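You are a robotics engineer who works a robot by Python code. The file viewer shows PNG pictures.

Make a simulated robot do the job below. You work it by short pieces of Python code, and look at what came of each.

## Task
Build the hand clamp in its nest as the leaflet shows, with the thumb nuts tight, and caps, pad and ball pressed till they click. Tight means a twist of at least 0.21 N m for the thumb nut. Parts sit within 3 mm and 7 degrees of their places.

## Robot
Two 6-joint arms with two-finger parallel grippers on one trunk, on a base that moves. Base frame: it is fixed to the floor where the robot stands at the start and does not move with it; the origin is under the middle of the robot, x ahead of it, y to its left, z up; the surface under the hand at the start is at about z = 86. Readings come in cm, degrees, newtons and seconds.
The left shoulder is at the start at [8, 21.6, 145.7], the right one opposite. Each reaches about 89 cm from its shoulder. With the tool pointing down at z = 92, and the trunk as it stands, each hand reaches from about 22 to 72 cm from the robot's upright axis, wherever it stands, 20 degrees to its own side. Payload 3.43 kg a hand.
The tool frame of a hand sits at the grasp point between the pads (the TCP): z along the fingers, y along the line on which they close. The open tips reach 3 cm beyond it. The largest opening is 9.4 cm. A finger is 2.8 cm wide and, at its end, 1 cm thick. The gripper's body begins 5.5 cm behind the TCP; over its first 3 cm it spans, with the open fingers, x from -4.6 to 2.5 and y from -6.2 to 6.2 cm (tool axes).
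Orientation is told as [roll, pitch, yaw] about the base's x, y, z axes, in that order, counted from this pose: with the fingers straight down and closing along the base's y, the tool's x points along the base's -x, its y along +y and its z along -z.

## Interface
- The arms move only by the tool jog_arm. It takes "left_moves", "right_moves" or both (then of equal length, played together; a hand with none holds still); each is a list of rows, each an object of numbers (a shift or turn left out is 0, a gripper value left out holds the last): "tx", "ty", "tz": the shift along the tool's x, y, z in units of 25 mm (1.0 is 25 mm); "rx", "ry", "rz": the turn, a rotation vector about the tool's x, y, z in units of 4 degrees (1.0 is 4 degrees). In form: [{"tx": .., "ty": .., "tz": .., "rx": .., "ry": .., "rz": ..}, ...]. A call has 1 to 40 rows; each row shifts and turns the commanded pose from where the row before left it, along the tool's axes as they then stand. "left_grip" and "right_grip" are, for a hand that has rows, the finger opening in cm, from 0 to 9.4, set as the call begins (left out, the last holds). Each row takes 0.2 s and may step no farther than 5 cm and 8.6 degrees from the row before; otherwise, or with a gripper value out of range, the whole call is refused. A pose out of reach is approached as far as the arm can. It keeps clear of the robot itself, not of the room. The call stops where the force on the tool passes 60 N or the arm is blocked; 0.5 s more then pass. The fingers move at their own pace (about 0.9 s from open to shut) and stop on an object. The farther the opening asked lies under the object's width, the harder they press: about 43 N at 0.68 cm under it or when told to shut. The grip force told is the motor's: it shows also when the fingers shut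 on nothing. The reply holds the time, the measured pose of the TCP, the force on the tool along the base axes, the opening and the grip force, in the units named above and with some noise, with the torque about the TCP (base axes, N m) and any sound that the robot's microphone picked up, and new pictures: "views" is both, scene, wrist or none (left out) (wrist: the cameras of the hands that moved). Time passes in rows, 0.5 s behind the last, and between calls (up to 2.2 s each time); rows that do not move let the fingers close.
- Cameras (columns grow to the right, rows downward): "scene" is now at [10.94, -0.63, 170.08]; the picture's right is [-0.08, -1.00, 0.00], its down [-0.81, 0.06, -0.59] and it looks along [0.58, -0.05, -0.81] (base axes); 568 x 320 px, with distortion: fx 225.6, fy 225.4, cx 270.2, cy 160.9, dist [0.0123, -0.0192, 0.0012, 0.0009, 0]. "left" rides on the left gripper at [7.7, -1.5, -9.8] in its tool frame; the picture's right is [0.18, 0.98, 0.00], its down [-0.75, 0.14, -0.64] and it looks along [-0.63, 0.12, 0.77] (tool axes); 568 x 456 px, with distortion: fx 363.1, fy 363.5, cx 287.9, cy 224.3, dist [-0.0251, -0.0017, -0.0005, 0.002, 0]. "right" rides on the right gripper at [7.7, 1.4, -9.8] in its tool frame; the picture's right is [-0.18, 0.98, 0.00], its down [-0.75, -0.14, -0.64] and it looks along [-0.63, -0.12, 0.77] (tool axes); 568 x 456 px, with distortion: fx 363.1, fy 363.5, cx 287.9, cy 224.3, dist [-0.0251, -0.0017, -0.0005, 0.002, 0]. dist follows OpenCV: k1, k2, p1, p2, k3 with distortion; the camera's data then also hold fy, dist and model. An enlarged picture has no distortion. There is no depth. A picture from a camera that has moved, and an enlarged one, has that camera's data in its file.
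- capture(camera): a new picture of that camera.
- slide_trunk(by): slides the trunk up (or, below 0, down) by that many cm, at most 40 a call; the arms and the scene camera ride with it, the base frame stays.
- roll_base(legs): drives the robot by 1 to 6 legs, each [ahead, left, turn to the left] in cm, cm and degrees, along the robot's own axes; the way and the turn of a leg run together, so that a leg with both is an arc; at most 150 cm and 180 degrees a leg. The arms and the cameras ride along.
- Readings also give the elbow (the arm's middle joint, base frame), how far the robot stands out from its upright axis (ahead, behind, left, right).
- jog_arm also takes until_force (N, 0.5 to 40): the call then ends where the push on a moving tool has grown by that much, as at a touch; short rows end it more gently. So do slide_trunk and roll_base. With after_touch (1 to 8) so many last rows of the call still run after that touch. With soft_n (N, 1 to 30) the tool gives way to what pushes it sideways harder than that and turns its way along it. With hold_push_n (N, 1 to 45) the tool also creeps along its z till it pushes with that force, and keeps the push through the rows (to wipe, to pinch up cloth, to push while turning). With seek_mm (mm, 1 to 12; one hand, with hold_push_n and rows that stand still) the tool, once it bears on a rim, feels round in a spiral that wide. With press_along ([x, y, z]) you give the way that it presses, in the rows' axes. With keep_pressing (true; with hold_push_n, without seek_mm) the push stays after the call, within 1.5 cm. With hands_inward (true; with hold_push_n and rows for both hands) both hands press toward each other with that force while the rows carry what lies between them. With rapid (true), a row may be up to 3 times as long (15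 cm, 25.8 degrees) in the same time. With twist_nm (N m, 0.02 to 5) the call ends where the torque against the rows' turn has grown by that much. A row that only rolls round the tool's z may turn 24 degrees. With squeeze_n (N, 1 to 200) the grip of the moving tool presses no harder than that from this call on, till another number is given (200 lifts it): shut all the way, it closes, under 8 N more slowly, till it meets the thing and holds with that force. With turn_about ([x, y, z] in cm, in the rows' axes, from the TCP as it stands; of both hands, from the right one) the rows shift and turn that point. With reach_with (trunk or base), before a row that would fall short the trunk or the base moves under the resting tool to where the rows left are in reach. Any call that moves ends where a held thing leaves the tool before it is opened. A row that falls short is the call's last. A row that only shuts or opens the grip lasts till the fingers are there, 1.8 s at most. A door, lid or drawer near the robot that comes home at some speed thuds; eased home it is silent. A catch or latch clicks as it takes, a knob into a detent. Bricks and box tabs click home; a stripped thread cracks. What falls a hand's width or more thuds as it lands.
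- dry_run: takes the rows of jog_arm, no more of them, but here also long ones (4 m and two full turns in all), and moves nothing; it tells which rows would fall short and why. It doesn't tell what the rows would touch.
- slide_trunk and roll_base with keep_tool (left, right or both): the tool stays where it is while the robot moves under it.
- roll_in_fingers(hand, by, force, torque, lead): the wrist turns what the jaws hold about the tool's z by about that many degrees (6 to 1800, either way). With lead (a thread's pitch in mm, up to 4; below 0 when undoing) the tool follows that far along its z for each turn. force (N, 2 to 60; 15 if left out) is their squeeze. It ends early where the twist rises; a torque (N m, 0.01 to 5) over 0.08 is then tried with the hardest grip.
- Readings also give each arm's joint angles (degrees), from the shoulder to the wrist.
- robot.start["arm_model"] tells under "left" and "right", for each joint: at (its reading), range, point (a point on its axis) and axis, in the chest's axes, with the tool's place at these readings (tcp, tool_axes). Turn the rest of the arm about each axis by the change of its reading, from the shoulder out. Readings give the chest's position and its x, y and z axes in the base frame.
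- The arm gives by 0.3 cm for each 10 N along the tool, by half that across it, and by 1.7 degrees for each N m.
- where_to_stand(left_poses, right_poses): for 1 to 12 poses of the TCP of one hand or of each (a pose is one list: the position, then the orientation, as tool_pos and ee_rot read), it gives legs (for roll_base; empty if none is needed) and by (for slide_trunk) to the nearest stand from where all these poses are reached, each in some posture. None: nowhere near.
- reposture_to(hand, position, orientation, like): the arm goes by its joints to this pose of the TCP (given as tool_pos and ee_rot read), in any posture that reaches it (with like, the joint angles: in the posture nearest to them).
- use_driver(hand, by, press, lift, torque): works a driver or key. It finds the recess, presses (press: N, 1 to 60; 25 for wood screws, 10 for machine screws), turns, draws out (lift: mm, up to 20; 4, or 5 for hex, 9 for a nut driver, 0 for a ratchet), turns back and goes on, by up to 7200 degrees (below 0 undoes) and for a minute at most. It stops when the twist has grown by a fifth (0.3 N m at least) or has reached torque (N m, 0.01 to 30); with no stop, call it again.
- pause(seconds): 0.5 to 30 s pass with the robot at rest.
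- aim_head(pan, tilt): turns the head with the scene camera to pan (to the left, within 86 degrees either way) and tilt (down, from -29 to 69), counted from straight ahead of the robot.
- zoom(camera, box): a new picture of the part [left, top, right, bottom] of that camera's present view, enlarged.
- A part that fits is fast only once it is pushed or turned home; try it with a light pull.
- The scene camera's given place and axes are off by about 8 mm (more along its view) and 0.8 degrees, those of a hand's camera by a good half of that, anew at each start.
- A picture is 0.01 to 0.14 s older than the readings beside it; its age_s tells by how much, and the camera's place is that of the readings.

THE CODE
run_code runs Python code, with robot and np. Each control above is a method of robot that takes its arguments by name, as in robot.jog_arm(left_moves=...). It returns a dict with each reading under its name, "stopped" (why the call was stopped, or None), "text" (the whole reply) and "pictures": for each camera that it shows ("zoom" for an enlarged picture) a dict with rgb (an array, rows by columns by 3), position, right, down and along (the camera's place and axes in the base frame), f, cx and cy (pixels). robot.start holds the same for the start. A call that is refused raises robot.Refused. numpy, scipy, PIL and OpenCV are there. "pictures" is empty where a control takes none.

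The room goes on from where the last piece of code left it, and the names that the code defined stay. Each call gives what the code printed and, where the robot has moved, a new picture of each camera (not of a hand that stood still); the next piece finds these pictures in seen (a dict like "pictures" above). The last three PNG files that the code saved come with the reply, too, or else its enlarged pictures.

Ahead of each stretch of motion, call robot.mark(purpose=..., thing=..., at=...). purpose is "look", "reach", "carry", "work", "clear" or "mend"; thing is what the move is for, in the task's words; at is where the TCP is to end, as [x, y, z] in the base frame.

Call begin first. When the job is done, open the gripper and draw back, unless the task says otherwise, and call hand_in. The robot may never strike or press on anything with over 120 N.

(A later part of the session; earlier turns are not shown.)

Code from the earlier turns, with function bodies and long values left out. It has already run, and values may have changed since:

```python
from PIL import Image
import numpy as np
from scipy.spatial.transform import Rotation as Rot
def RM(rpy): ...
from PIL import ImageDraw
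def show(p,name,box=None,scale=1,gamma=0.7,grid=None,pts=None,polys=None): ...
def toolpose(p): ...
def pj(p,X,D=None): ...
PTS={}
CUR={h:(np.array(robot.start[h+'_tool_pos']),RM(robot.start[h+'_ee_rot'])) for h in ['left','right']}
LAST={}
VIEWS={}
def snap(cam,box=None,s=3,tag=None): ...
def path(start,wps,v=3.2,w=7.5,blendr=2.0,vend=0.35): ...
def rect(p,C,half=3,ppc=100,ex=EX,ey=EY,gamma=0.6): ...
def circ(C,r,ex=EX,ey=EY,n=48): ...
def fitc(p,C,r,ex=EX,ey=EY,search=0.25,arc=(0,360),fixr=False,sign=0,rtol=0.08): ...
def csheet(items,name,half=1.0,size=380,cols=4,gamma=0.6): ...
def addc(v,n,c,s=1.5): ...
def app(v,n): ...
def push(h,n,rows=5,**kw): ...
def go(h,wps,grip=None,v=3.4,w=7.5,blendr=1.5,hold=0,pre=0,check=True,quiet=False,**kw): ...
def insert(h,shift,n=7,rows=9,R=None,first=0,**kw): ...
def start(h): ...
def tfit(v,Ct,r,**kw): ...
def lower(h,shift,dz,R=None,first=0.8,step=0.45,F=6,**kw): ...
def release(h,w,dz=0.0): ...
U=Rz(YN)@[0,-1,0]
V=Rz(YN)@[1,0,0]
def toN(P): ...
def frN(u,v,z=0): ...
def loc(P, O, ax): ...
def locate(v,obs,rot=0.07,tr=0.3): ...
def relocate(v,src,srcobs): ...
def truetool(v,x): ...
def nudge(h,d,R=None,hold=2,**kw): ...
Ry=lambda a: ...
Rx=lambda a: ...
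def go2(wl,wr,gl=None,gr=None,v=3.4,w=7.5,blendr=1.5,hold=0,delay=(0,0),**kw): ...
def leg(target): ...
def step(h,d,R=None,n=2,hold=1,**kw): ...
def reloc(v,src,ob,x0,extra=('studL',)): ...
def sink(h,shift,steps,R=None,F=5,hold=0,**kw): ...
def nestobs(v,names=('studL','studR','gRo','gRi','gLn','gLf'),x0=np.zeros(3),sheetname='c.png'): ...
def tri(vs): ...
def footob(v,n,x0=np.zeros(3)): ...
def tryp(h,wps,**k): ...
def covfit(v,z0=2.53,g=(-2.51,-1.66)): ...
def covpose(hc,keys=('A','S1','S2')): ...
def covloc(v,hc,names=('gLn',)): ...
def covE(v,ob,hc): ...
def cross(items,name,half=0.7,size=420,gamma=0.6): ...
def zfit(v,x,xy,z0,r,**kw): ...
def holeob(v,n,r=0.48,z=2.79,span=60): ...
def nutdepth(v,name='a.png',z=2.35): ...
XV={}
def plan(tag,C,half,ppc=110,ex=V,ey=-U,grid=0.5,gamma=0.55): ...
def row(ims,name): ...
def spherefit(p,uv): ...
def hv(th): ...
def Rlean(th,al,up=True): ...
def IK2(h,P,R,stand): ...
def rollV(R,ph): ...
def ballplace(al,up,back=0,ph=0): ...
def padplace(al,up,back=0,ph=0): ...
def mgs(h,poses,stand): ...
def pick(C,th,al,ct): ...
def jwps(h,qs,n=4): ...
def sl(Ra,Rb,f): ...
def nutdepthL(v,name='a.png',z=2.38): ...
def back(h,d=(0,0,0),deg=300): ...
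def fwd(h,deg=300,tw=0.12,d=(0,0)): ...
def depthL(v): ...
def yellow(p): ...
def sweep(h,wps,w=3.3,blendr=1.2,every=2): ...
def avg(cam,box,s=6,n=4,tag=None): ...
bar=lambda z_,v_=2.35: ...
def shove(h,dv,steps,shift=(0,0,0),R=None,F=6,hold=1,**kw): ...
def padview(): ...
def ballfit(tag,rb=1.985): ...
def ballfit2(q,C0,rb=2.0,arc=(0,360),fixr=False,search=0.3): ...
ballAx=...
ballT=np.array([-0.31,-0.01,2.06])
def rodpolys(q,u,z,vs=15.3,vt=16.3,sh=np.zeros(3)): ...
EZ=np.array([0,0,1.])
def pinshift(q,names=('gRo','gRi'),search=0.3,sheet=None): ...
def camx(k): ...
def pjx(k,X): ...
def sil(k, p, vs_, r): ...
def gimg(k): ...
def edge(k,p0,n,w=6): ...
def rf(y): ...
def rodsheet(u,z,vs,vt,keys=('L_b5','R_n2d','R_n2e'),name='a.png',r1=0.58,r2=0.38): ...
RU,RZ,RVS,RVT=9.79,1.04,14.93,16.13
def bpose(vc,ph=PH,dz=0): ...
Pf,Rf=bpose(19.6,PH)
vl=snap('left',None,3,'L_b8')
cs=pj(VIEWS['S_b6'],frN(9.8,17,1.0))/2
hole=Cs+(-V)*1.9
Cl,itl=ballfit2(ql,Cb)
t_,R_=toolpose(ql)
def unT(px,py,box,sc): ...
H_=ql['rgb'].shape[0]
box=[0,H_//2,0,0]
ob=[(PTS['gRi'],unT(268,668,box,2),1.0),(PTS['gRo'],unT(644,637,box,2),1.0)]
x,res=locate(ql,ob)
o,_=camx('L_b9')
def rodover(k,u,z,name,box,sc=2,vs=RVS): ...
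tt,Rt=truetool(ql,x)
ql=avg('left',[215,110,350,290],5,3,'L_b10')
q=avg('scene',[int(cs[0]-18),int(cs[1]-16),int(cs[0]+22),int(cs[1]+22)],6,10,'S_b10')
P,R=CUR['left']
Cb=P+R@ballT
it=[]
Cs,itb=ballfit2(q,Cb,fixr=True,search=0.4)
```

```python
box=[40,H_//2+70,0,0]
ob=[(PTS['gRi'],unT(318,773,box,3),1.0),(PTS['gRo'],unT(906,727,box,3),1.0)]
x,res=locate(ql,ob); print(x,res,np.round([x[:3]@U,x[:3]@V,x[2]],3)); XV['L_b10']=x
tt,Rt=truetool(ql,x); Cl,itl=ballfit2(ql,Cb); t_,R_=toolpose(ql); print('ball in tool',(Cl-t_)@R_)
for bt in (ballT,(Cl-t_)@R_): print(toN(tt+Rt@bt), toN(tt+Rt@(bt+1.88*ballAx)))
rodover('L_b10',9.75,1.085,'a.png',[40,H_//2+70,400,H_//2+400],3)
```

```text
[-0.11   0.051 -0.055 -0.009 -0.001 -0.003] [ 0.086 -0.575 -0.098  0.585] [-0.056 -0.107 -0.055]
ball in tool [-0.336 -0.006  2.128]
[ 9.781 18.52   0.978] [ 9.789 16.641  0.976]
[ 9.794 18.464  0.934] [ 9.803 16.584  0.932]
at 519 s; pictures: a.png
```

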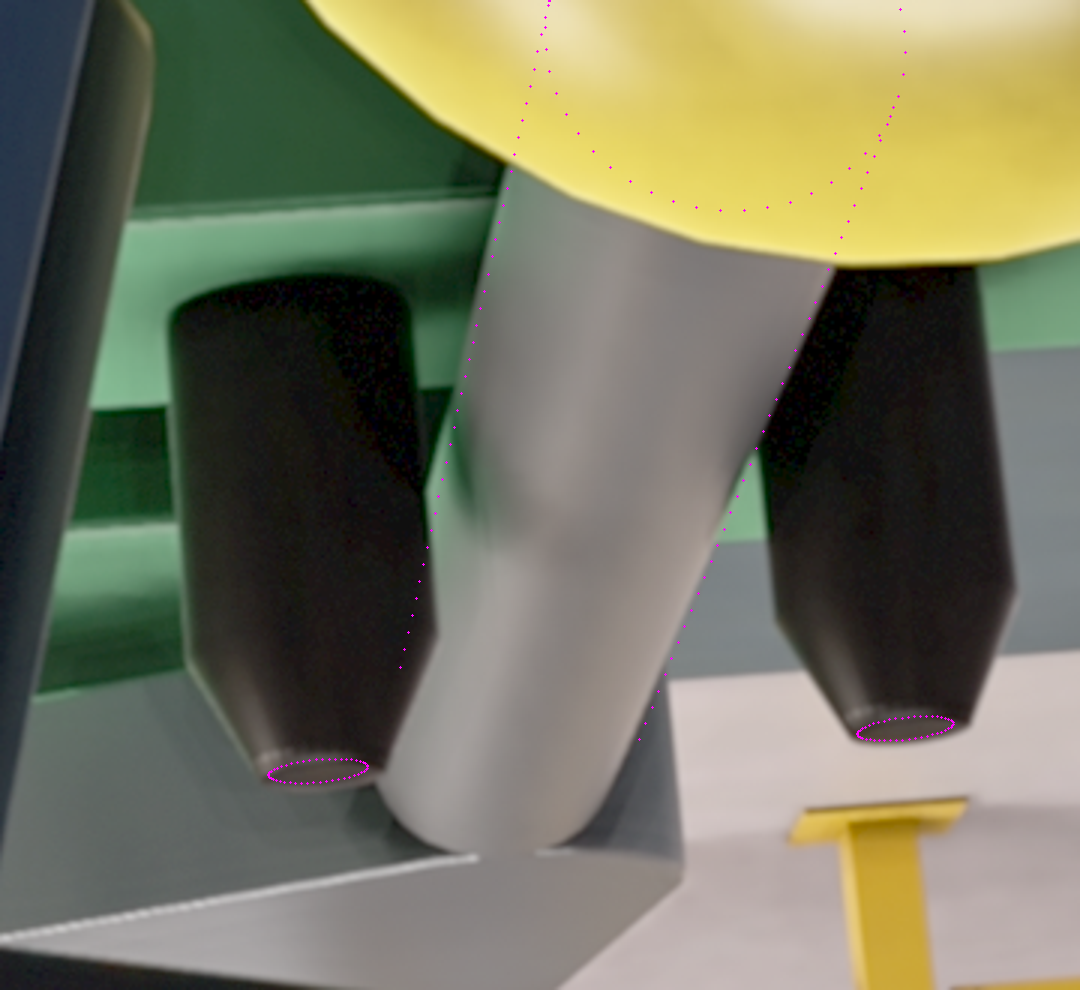

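```python
robot.mark(purpose='work',thing='ball',at=[float(a) for a in bpose(RVS+1.85)[0]])
r=shove('left',-V,[0.2,0.2,0.15,0.15,0.15,0.15,0.15,0.15,0.15,0.12,0.1,0.1,0.1],shift=-0.01*U+np.array([0,0,0.085]),R=Rf,F=7,hold=1)
print(r['text'])
P,R=CUR['left']; Cb=P+R@ballT; print(toN(Cb))
q=avg('scene',[int(cs[0]-18),int(cs[1]-16),int(cs[0]+22),int(cs[1]+22)],6,6,'S_b11')
show(q,'b.png',[60,30,190,170],7,0.8)
```

```text
t=521.7 stopped=None
 left: pos [72.5, -26.61, 92.75] rot [13.4, -29.1, 176.0] F [1.2, 0.1, -0.3] T [0.0, -0.09, -0.04] w 3.71 gf 42.5 q [5.5, 25.2, 0.0, 56.4, 25.1, -101.4, -150.2]
 base [20.56, -11.21, -35.2] chest [20.37, -10.96, 149.84]
 left joints allow a turn about the tool's z of: [20.0, -320.0]
 moved u,v,z [-0.013 -1.769  0.077] []
time_s: 521.7
left_tool_pos: [72.5, -26.61, 92.75]
left_ee_rot: [13.4, -29.1, 176.0]
left_contact_force: [1.2, 0.1, -0.3]
left_torque: [0.0, -0.09, -0.04]
left_width: 3.71
left_gripper_force: 42.5
left_joint angles: [5.5, 25.2, 0.0, 56.4, 25.1, -101.4, -150.2]
left_elbow: [55.4, -7.28, 118.39]
right_tool_pos: [32.97, -49.72, 104.24]
right_ee_rot: [0.0, -30.2, -51.9]
right_contact_force: [0.5, -0.1, -0.6]
right_torque: [-0.01, 0.01, -0.01]
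right_width: 2.85
right_gripper_force: 0.2
right_joint angles: [-0.7, -33.8, 0.0, 138.2, -8.9, -75.6, 17.4]
right_elbow: [-0.05, -23.93, 117.67]
left joints allow a turn about the tool's z of: [20.0, -320.0]
trunk travel left (down, up): [-82.9, 1.1]
robot x, y, heading: [20.56, -11.21, -35.2]
stands out: [62.7, 35.1, 35.8, 35.2]
chest position: [20.37, -10.96, 149.84]
chest axes: [[0.8179, -0.5754, -0.0004], [0.5754, 0.8179, -0.0002], [0.0004, -0.0001, 1.0]]
head pan, tilt: [-4.5, 54.1]
[ 9.81  16.854  1.112]
at 522 s; pictures: scene, left, b.png
```

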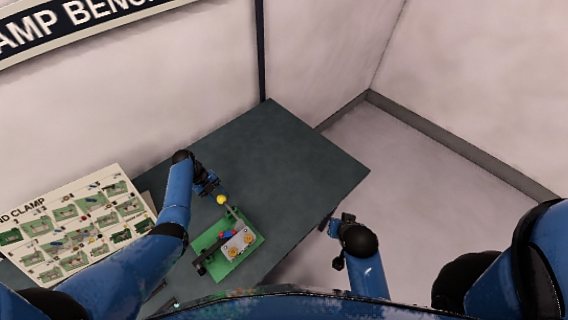

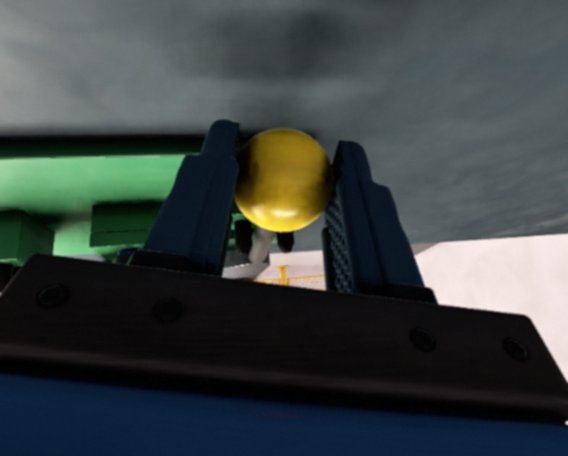

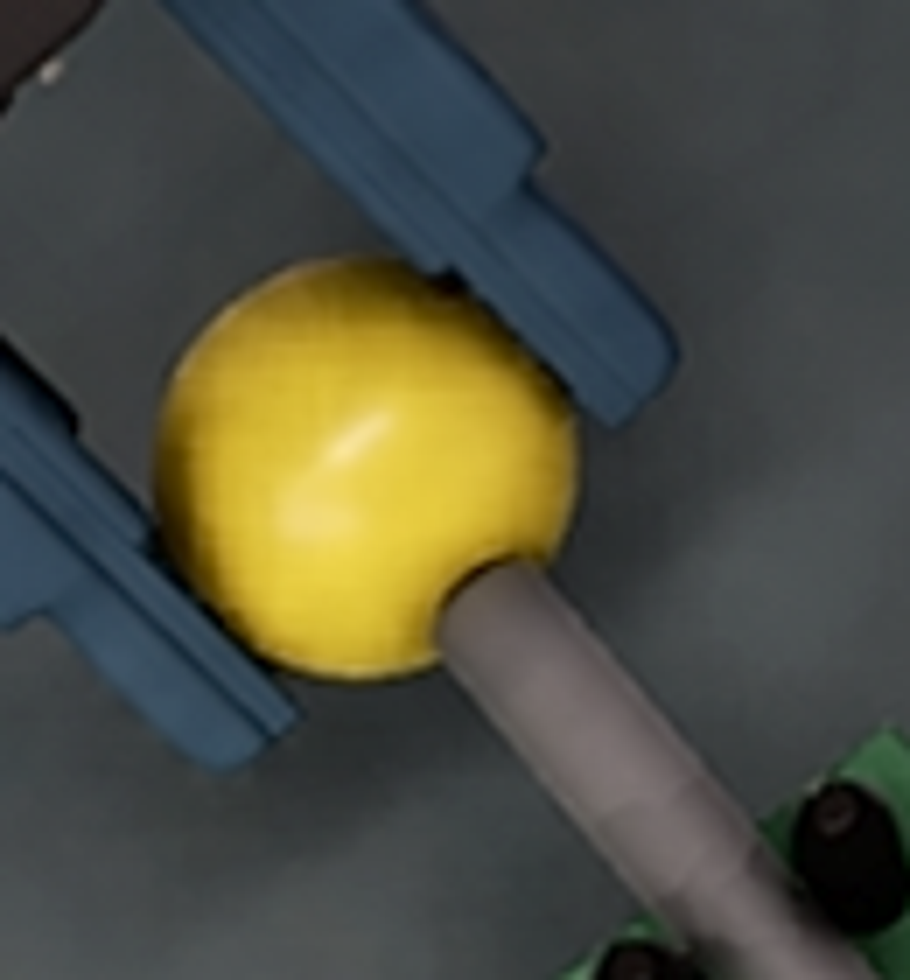

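```python
r=shove('left',-V,[0.15,0.15,0.12,0.1,0.1,0.1,0.1],R=Rf,F=18,hold=1)
print([l for l in r['text'].split('\n') if not l.startswith(('left_','right_','chest','head','robot','stands','trunk'))])
P,R=CUR['left']; Cb=P+R@ballT; print(toN(Cb))
q=avg('scene',[int(cs[0]-18),int(cs[1]-16),int(cs[0]+22),int(cs[1]+22)],6,6,'S_b12')
show(q,'b.png',[60,30,190,170],7,0.8)
```

```text
t=523.5 stopped=None
 left: pos [72.26, -26.65, 92.81] rot [13.4, -28.7, 176.0] F [10.6, 1.5, -1.2] T [0.11, -0.21, -0.17] w 3.71 gf 43.0 q [5.2, 24.3, 0.0, 58.2, 24.9, -101.7, -149.7]
 base [20.57, -11.21, -35.2] chest [20.46, -10.95, 149.77]
 left joints allow a turn about the tool's z of: [20.0, -320.0] | heard: snap
 moved u,v,z [ 0.003 -0.243  0.009] ['heard: snap']
['time_s: 523.5', "left joints allow a turn about the tool's z of: [20.0, -320.0]", 'heard: snap']
[ 9.811 16.623  1.111]
at 524 s; pictures: scene, b.png
```

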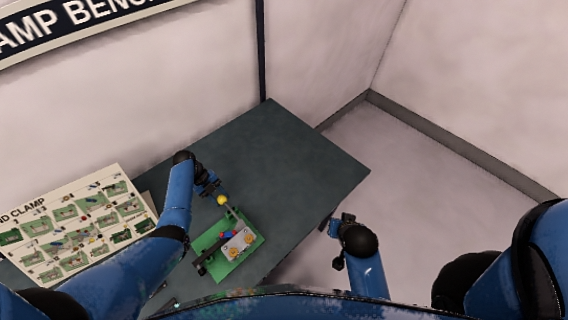

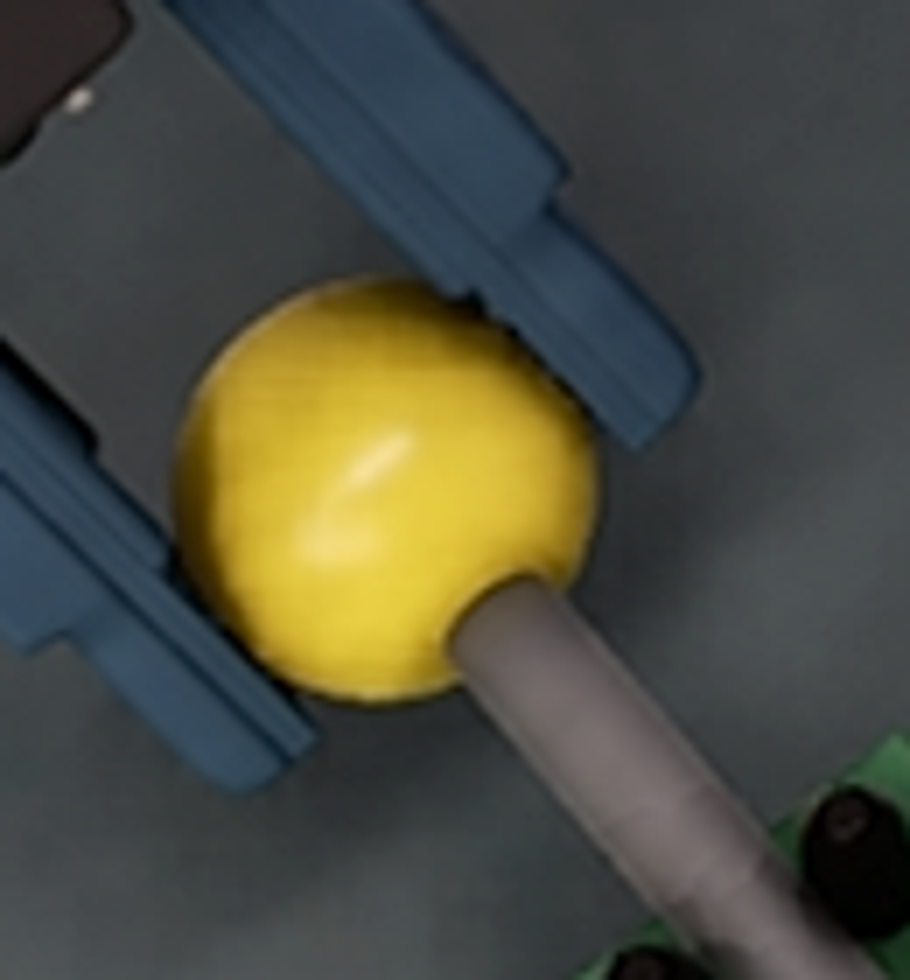

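```python
r=shove('left',V,[0.15,0.15,0.12,0.1,0.1,0.1],R=Rf,F=4,hold=2)
print([l for l in r['text'].split('\n') if not l.startswith(('left_','right_','chest','head','robot','stands','trunk'))])
P,R=CUR['left']; Cb=P+R@ballT; print(toN(Cb))
q=avg('scene',[int(cs[0]-18),int(cs[1]-16),int(cs[0]+22),int(cs[1]+22)],6,6,'S_b13')
show(q,'b.png',[60,30,190,170],7,0.8)
```

```text
t=525.3 stopped=None
 left: pos [72.34, -26.65, 92.89] rot [13.7, -29.0, 175.8] F [-1.3, 0.3, -1.1] T [0.05, -0.1, -0.01] w 3.71 gf 42.3 q [5.5, 25.0, 0.0, 56.8, 25.1, -101.5, -150.3]
 base [20.55, -11.21, -35.2] chest [20.33, -11.05, 149.85]
 left joints allow a turn about the tool's z of: [20.0, -320.0]
 moved u,v,z [0.055 0.098 0.103] []
['time_s: 525.3', "left joints allow a turn about the tool's z of: [20.0, -320.0]"]
[ 9.87  16.709  1.224]
at 525 s; pictures: scene, b.png
```

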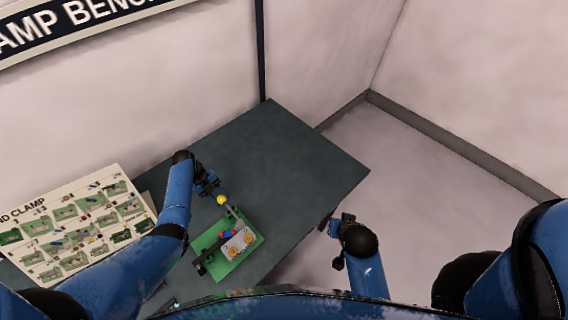

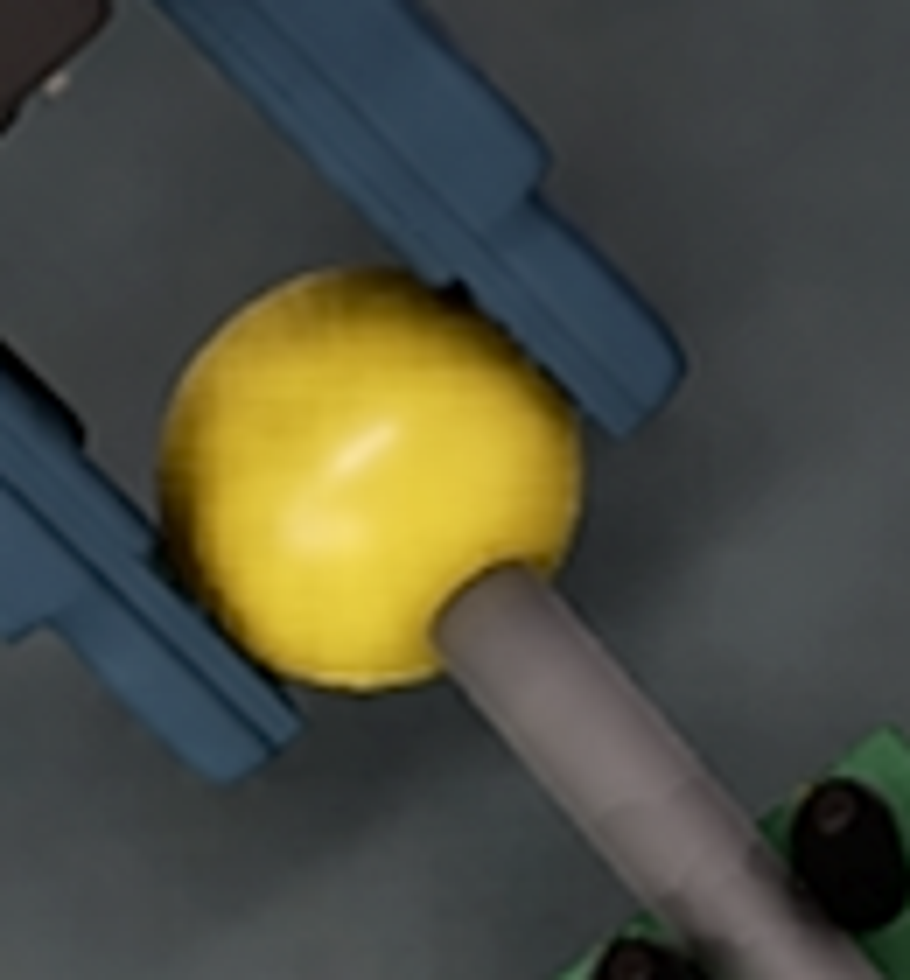

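```python
r=shove('left',V,[0.1,0.08,0.07],shift=np.array([0,0,-0.05]),R=Rf,F=3.5,hold=2)
print([l for l in r['text'].split('\n') if not l.startswith(('left_','right_','chest','head','robot','stands','trunk'))])
P,R=CUR['left']; Cb=P+R@ballT; print(toN(Cb))
q=avg('scene',[int(cs[0]-18),int(cs[1]-16),int(cs[0]+22),int(cs[1]+22)],6,6,'S_b14')
show(q,'b.png',[60,30,190,170],7,0.8)
```

```text
t=526.5 stopped=None
 left: pos [72.57, -26.55, 92.83] rot [13.7, -29.1, 175.9] F [-3.0, -1.1, -2.6] T [0.03, 0.0, 0.03] w 3.71 gf 42.8 q [5.7, 25.4, 0.0, 55.9, 25.1, -101.3, -150.6]
 base [20.55, -11.21, -35.2] chest [20.28, -11.08, 149.84]
 left joints allow a turn about the tool's z of: [20.0, -320.0]
 moved u,v,z [-0.13   0.18  -0.049] []
['time_s: 526.5', "left joints allow a turn about the tool's z of: [20.0, -320.0]"]
[ 9.743 16.889  1.176]
at 527 s; pictures: scene, b.png
```

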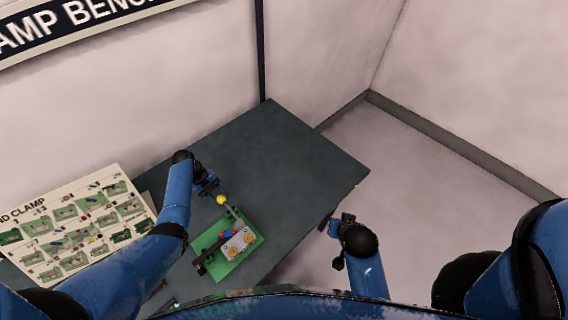

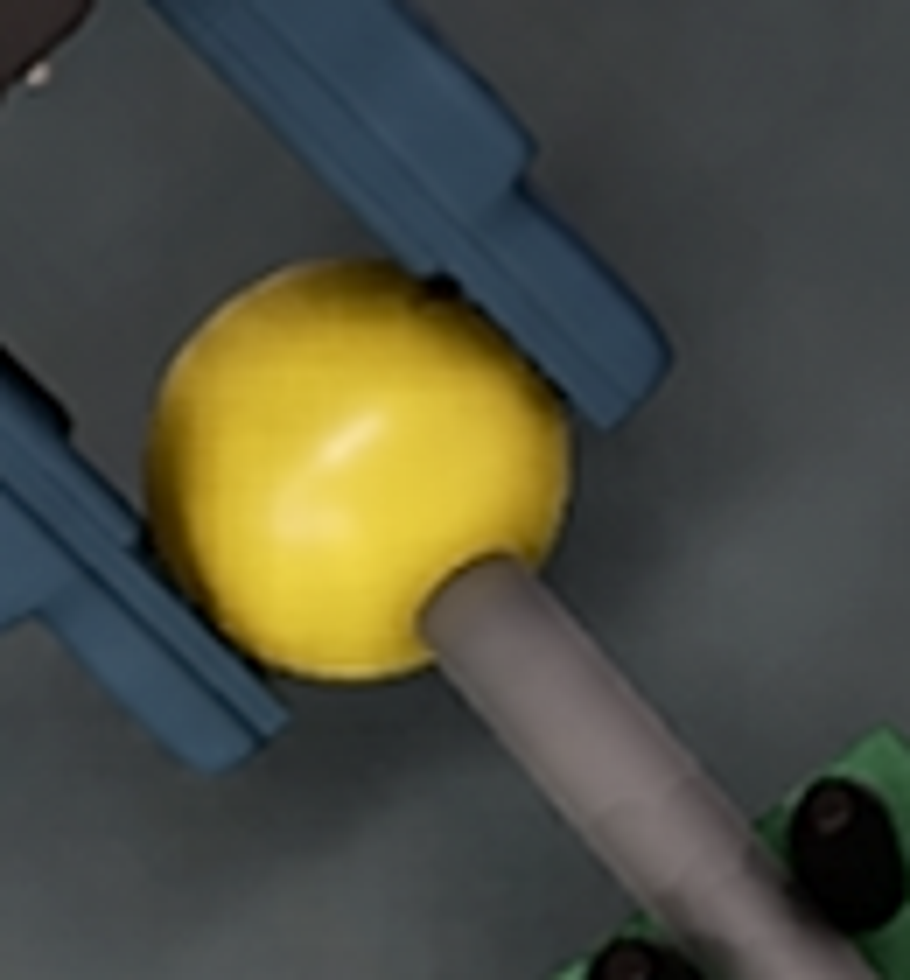

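```python
P,R=start('left')
Pend=np.array([63.0,-11.0,108.0]); Rend=RM([0,0,187])
P1=P-0.15*V+np.array([0,0,-0.08])
wR=[(P1-6.0*Rf[:,2],Rf),(np.array([71.0,-21.0,105.0]),sl(Rf,Rend,0.6)),(Pend,Rend)]
print(tryp('left',wR))
robot.mark(purpose='clear',thing='ball',at=[float(a) for a in Pend])
r=step('left',P1-P,R=Rf,n=1,hold=1,left_grip=5.6)
print([l for l in r['text'].split('\n') if 'heard' in l])
assert LAST['left_width']>5.0
r=go('left',wR,hold=1)
print([l for l in r['text'].split('\n') if 'heard' in l])
vl=snap('left',None,3,'L_f1'); show(vl,'a.png',None,0.8,0.6)
cs2=pj(VIEWS['S_b6'],frN(1.5,5,1.0))/2
q=avg('scene',[int(cs2[0]-48),int(cs2[1]-55),int(cs2[0]+48),int(cs2[1]+50)],6,4,'S_f1'); show(q,'b.png',None,1.8,0.8)
```

```text
left hand would fall short: row 5, 6, 7, 8, 9, 10, 11 (row 5: joint 5 at its end (1 is at the shoulder); short by 2.6 cm and 6.0 degrees; no clear pos
t=527.4 stopped=None
 left: pos [72.61, -26.55, 92.82] rot [13.7, -29.1, 175.9] F [-0.4, 0.0, 0.7] T [-0.01, -0.04, 0.0] w 5.62 gf 0.1 q [5.7, 25.4, 0.0, 55.9, 25.1, -101.3, -150.6]
 base [20.57, -11.21, -35.2] chest [20.33, -11.06, 149.85]
 left joints allow a turn about the tool's z of: [20.0, -320.0]
 moved [ 0.04  -0.001 -0.014]
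[]
Traceback (most recent call last):
  File "code207", line 10, in <module>
    r=go('left',wR,hold=1)
  File "code36", line 12, in go
    if 'every row is in reach' not in d: raise Exception(d)
                                         ^^^^^^^^^^^^^^^^^^
Exception: left hand would fall short: row 5, 6, 7, 8, 9, 10, 11 (row 5: joint 5 at its end (1 is at the shoulder); short by 2.6 cm and 6.0 degrees; no clear posture reaches the last pose from here; it does with the base -21.2 cm ahead and 21.2 to the left; it does with the tool turned by [2.0, -15.0, 0.0] degrees about the base axes; with reach_with the robot looks for a place from which the rows are in reach)
at 527 s; pictures: scene, left
```

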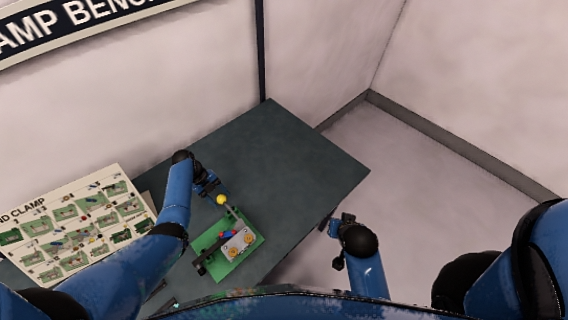

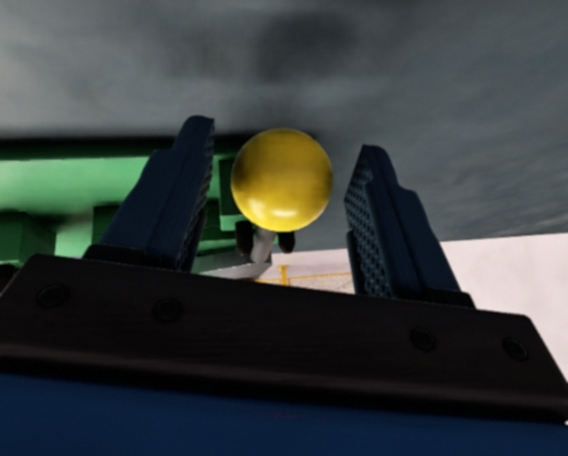

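```python
P,R=start('left')
Rv=RM([0,0,187])
for Pend,tilt in [([62,-11,104],12),([60,-8,105],18),([58,-6,106],22)]:
    Pend=np.array(Pend,float); Rend=Rot.from_rotvec([0,-np.radians(tilt),0]).as_matrix()@Rv
    wR=[(P+np.array([0.8,0.3,3.5]),sl(Rv,Rf,0.8)),(np.array([71.0,-23.5,100.0]),sl(Rv,Rf,0.2)),(Pend,Rend)]
    print(Pend,Rend[:,2],tryp('left',wR))
show(seen['left'],'a.png')
```

```text
[ 62. -11. 104.] [ 0.208  0.    -0.978] every row is in reach
[ 60.  -8. 105.] [ 0.309  0.    -0.951] every row is in reach
[ 58.  -6. 106.] [ 0.375  0.    -0.927] every row is in reach
at 527 s; pictures: scene, a.png
```

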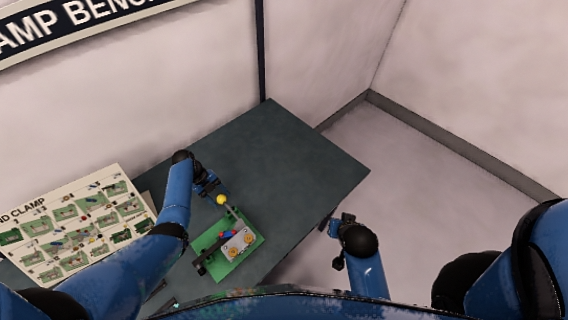

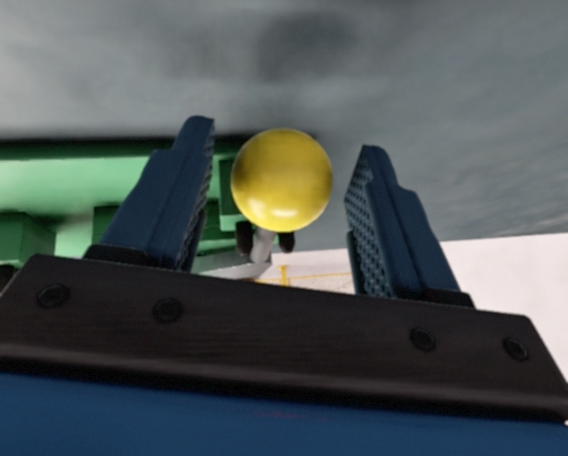

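```python
Cball=P+R@ballT
Pend=np.array([61.0,-12.0,106.0]); Rend=Rot.from_rotvec([0,-np.radians(18),0]).as_matrix()@Rv
wR=[(P-4.2*Rf[:,2]+np.array([-0.6,0,0.3]),sl(Rv,Rf,0.85)),(np.array([71.0,-23.5,100.5]),sl(Rv,Rf,0.15)),(Pend,Rend)]
tt=tryp('left',wR); print(tt)
mind=9
poses=[(P,R)]+path(start('left'),wR,3.4,7.5,1.5)
for (Pa,Ra),(Pb,Rb) in zip(poses[:-1],poses[1:]):
    for f_ in (0.25,0.5,0.75,1):
        P_=Pa+(Pb-Pa)*f_; R_=sl(Ra,Rb,f_); c=(Cball-P_)@R_
        d=min(np.linalg.norm(c-np.array([np.clip(c[0],-1.4,1.4),s_*np.clip(s_*c[1],2.8,4.2),min(c[2],3.2)]))-2.0 for s_ in (1,-1)); mind=min(mind,d)
print('least gap to ball',mind)
sweep('left',wR,3.8)
if 'every row' in tt and mind>0.4:
    robot.mark(purpose='clear',thing='ball',at=[float(a) for a in Pend])
    r=go('left',wR,hold=1)
    print([l for l in r['text'].split('\n') if 'heard' in l])
    vl=snap('left',None,3,'L_f1'); show(vl,'a.png',None,0.8,0.6)
    cs2=pj(VIEWS['S_b6'],frN(1.5,5,1.0))/2
    q=avg('scene',[int(cs2[0]-48),int(cs2[1]-55),int(cs2[0]+48),int(cs2[1]+50)],6,4,'S_f1'); show(q,'b.png',None,1.8,0.8)
else: show(seen['left'],'a.png')
```

```text
every row is in reach
least gap to ball 0.791546703410893
[ 73.7 -25.9  95.9] low tip [ 73.4 -22.8  91.8] low body [ 78.  -18.9  98.6] far body [ 79. -31. 101.] cam [ 85. -23. 101.]
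[ 72.5 -24.6  98.6] low tip [ 72.8 -21.1  94.8] low body [ 75.8 -17.7 102.6] far body [ 77. -30. 104.] cam [ 82. -22. 106.]
[ 70.5 -22.9 100.8] low tip [ 71.3 -19.1  97.4] low body [ 72.6 -16.3 106. ] far body [ 74. -29. 106.] cam [ 78. -20. 110.]
[ 66.7 -18.6 102.9] low tip [ 65.2 -15.   99.5] low body [ 61.  -12.8 107.7] far body [ 69. -24. 109.] cam [ 73. -16. 113.]
[ 62.9 -14.2 104.9] low tip [ 61.9 -10.6 101.4] low body [ 56.5  -8.6 109. ] far body [ 65. -20. 111.] cam [ 68. -12. 116.]
[ 61. -12. 106.] low tip [ 60.2  -8.4 102.4] low body [ 54.2  -6.4 109.6] far body [ 62. -18. 112.] cam [ 65. -10. 118.]
t=530.2 stopped=None
 left: pos [61.14, -12.12, 105.89] rot [2.5, 17.6, -172.5] F [-0.3, 0.4, -0.1] T [0.02, 0.01, -0.02] w 5.62 gf 0.0 q [-6.8, -20.2, 0.0, 137.0, -11.9, -103.0, -135.1]
 base [20.56, -11.21, -35.2] chest [20.35, -11.08, 149.85]
 left joints allow a turn about the tool's z of: [30.0, -300.0]
 off [ 0.106 -0.162 -0.046] [-0.185  0.302  0.081] 13 rows
[]
at 530 s; pictures: scene, left, a.png, b.png
```

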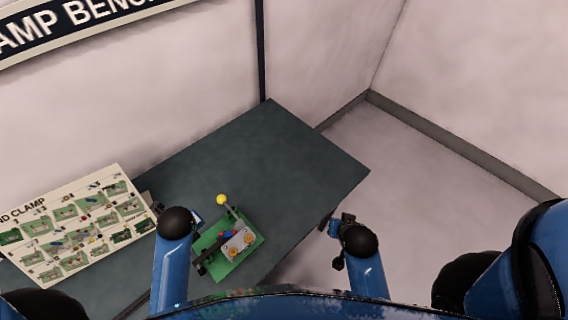

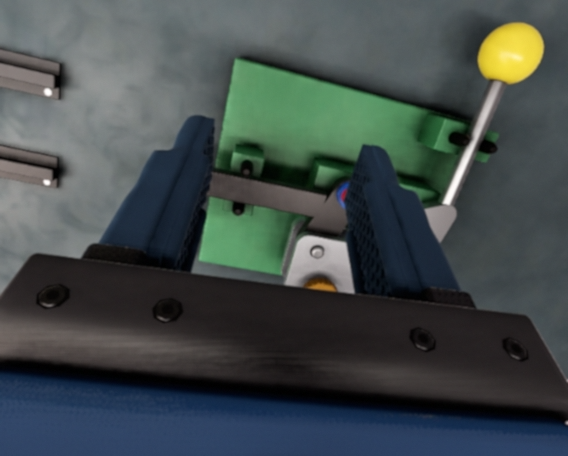

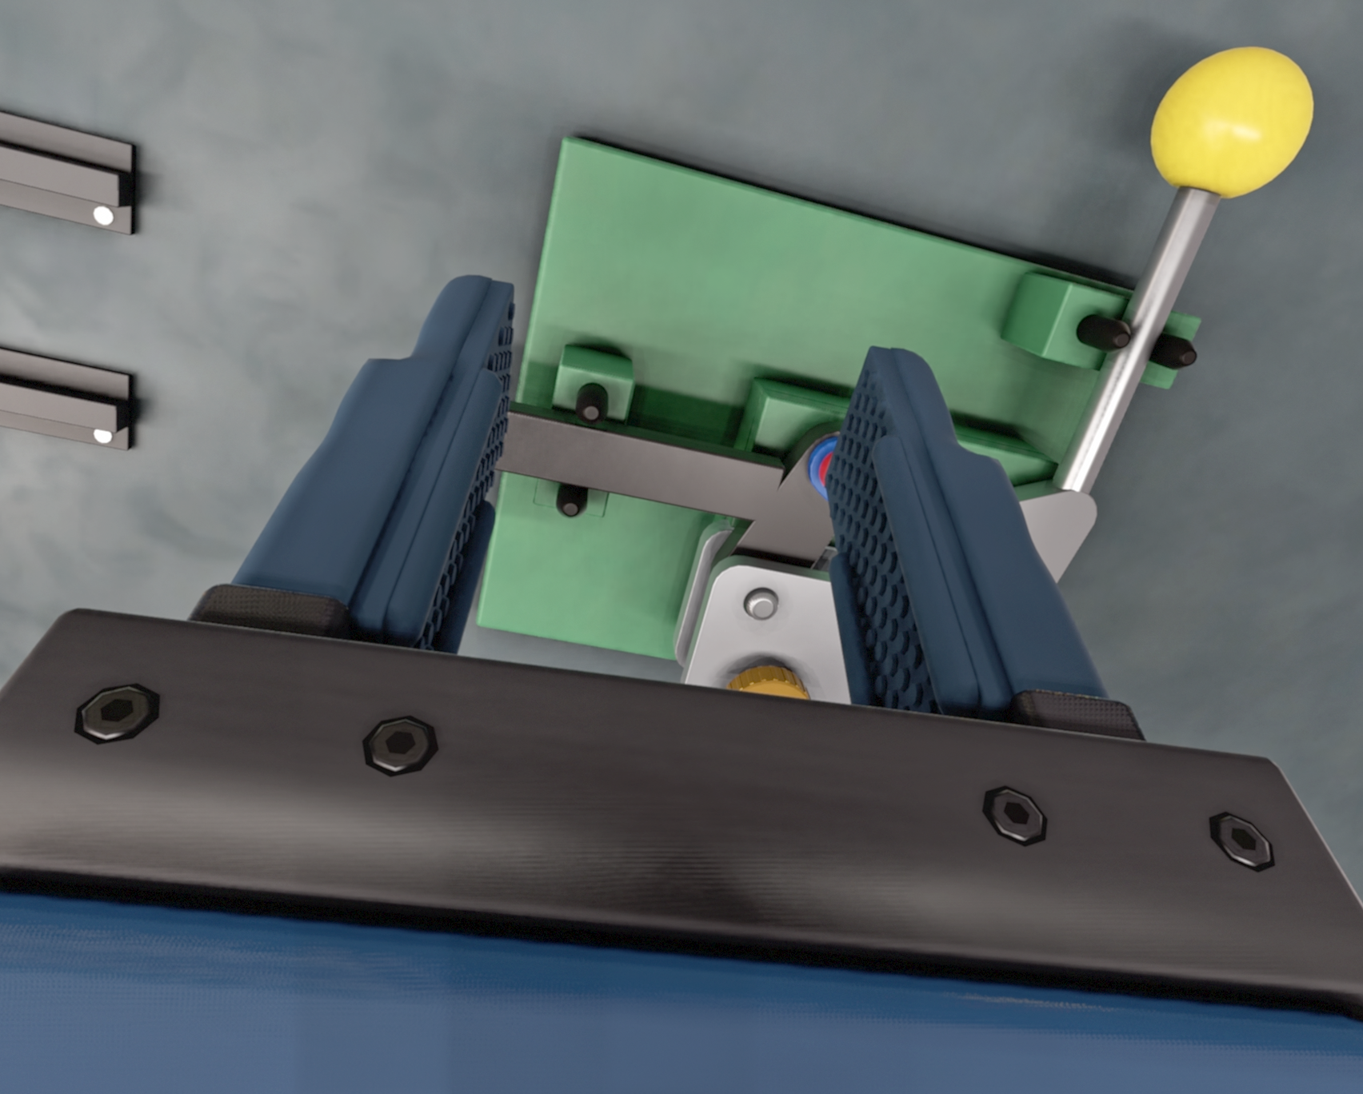

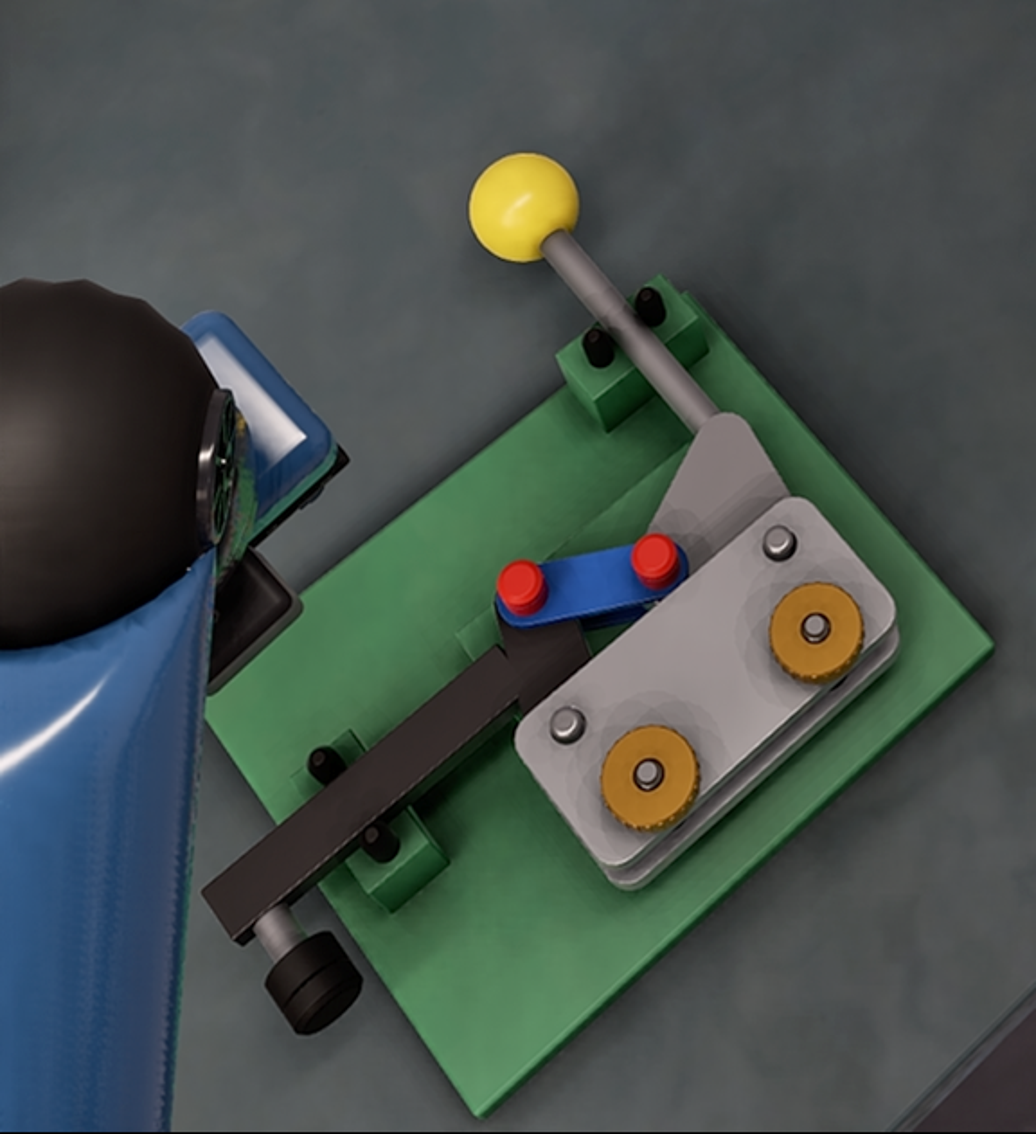

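```python
ob=nestobs(vl,names=('gRo','gRi','gLn','gLf'),sheetname='c.png')
x,res=locate(vl,ob); print(x,np.round(res,2)); XV['L_f1']=x
Cl,itl=ballfit2(vl,frN(9.77,16.8,1.06)-x[:3],fixr=False); print('ball (left cam)',toN(Cl+x[:3]))
q=VIEWS['S_f1']; sh=[]; it=[]
for n in ('gRo','gRi','gLn','gLf'):
    c,r_,s_=fitc(q,PTS[n],0.19,search=0.25,fixr=True,sign=-1); sh.append(toN(c)-toN(PTS[n])); it.append((q,c,r_))
print(np.round(sh,2)); m=np.median(sh,0)
for n in ('studL','studR'):
    c,r_,s_=fitc(q,PTS[n],0.305,search=0.35,fixr=True,sign=0); print(n,np.round(toN(c)-toN(PTS[n])-m,2)); it.append((q,c,r_))
Cs,itb=ballfit2(q,frN(9.77,16.8,1.06),fixr=True,search=0.4); print('ball (head)',toN(Cs)-m)
csheet(it,'c.png',cols=6,size=220,half=0.8)
pl=[pjx('L_f1',circ(frN(0,0,z_),0.3)) for z_ in (3.0,)]
I1=plan('L_f1',frN(0,0,3.0),1.6,130); I2=plan('L_f1',frN(9.77,14.93,1.06),1.6,130); row([I1,I2],'a.png')
z=avg('scene',[70,175,160,262],6,3,'S_leaf'); show(z,'b.png',None,2.2,0.9)
```

```text
[-0.097  0.018  0.093 -0.002  0.    -0.007] [ 0.02  0.18  0.11  0.11 -0.06 -0.12 -0.09 -0.09]
ball (left cam) [ 9.774 16.852  1.076]
[[ 0.02  0.09  0.  ]
 [ 0.01  0.08  0.  ]
 [-0.    0.1   0.  ]
 [ 0.    0.1   0.  ]]
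studL [0.01 0.02 0.  ]
studR [0.01 0.02 0.  ]
ball (head) [ 9.804 16.862  1.146]
at 530 s; pictures: c.png, a.png, b.png
```

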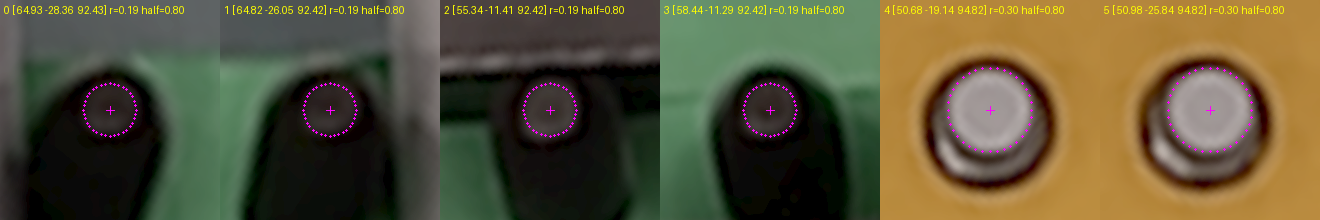

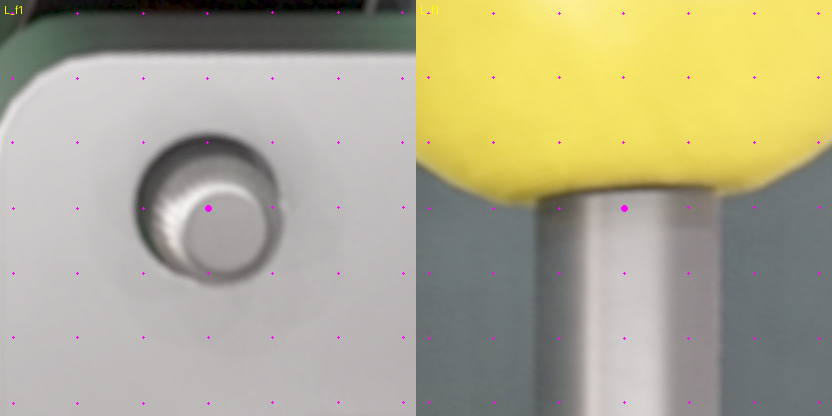

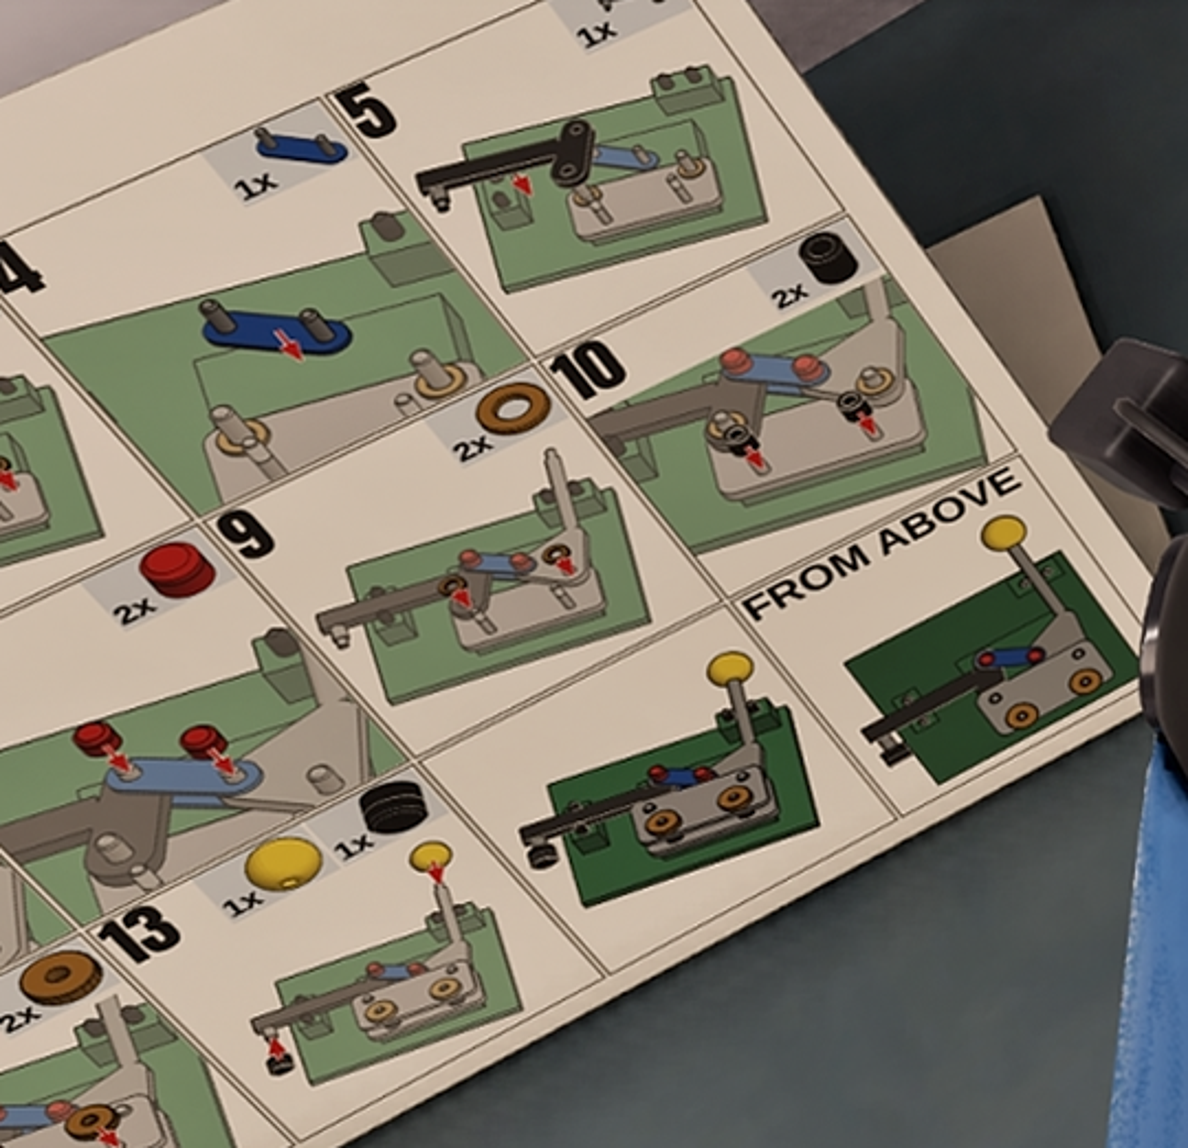

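Request:
hand_in()

```text
Handed in.
```

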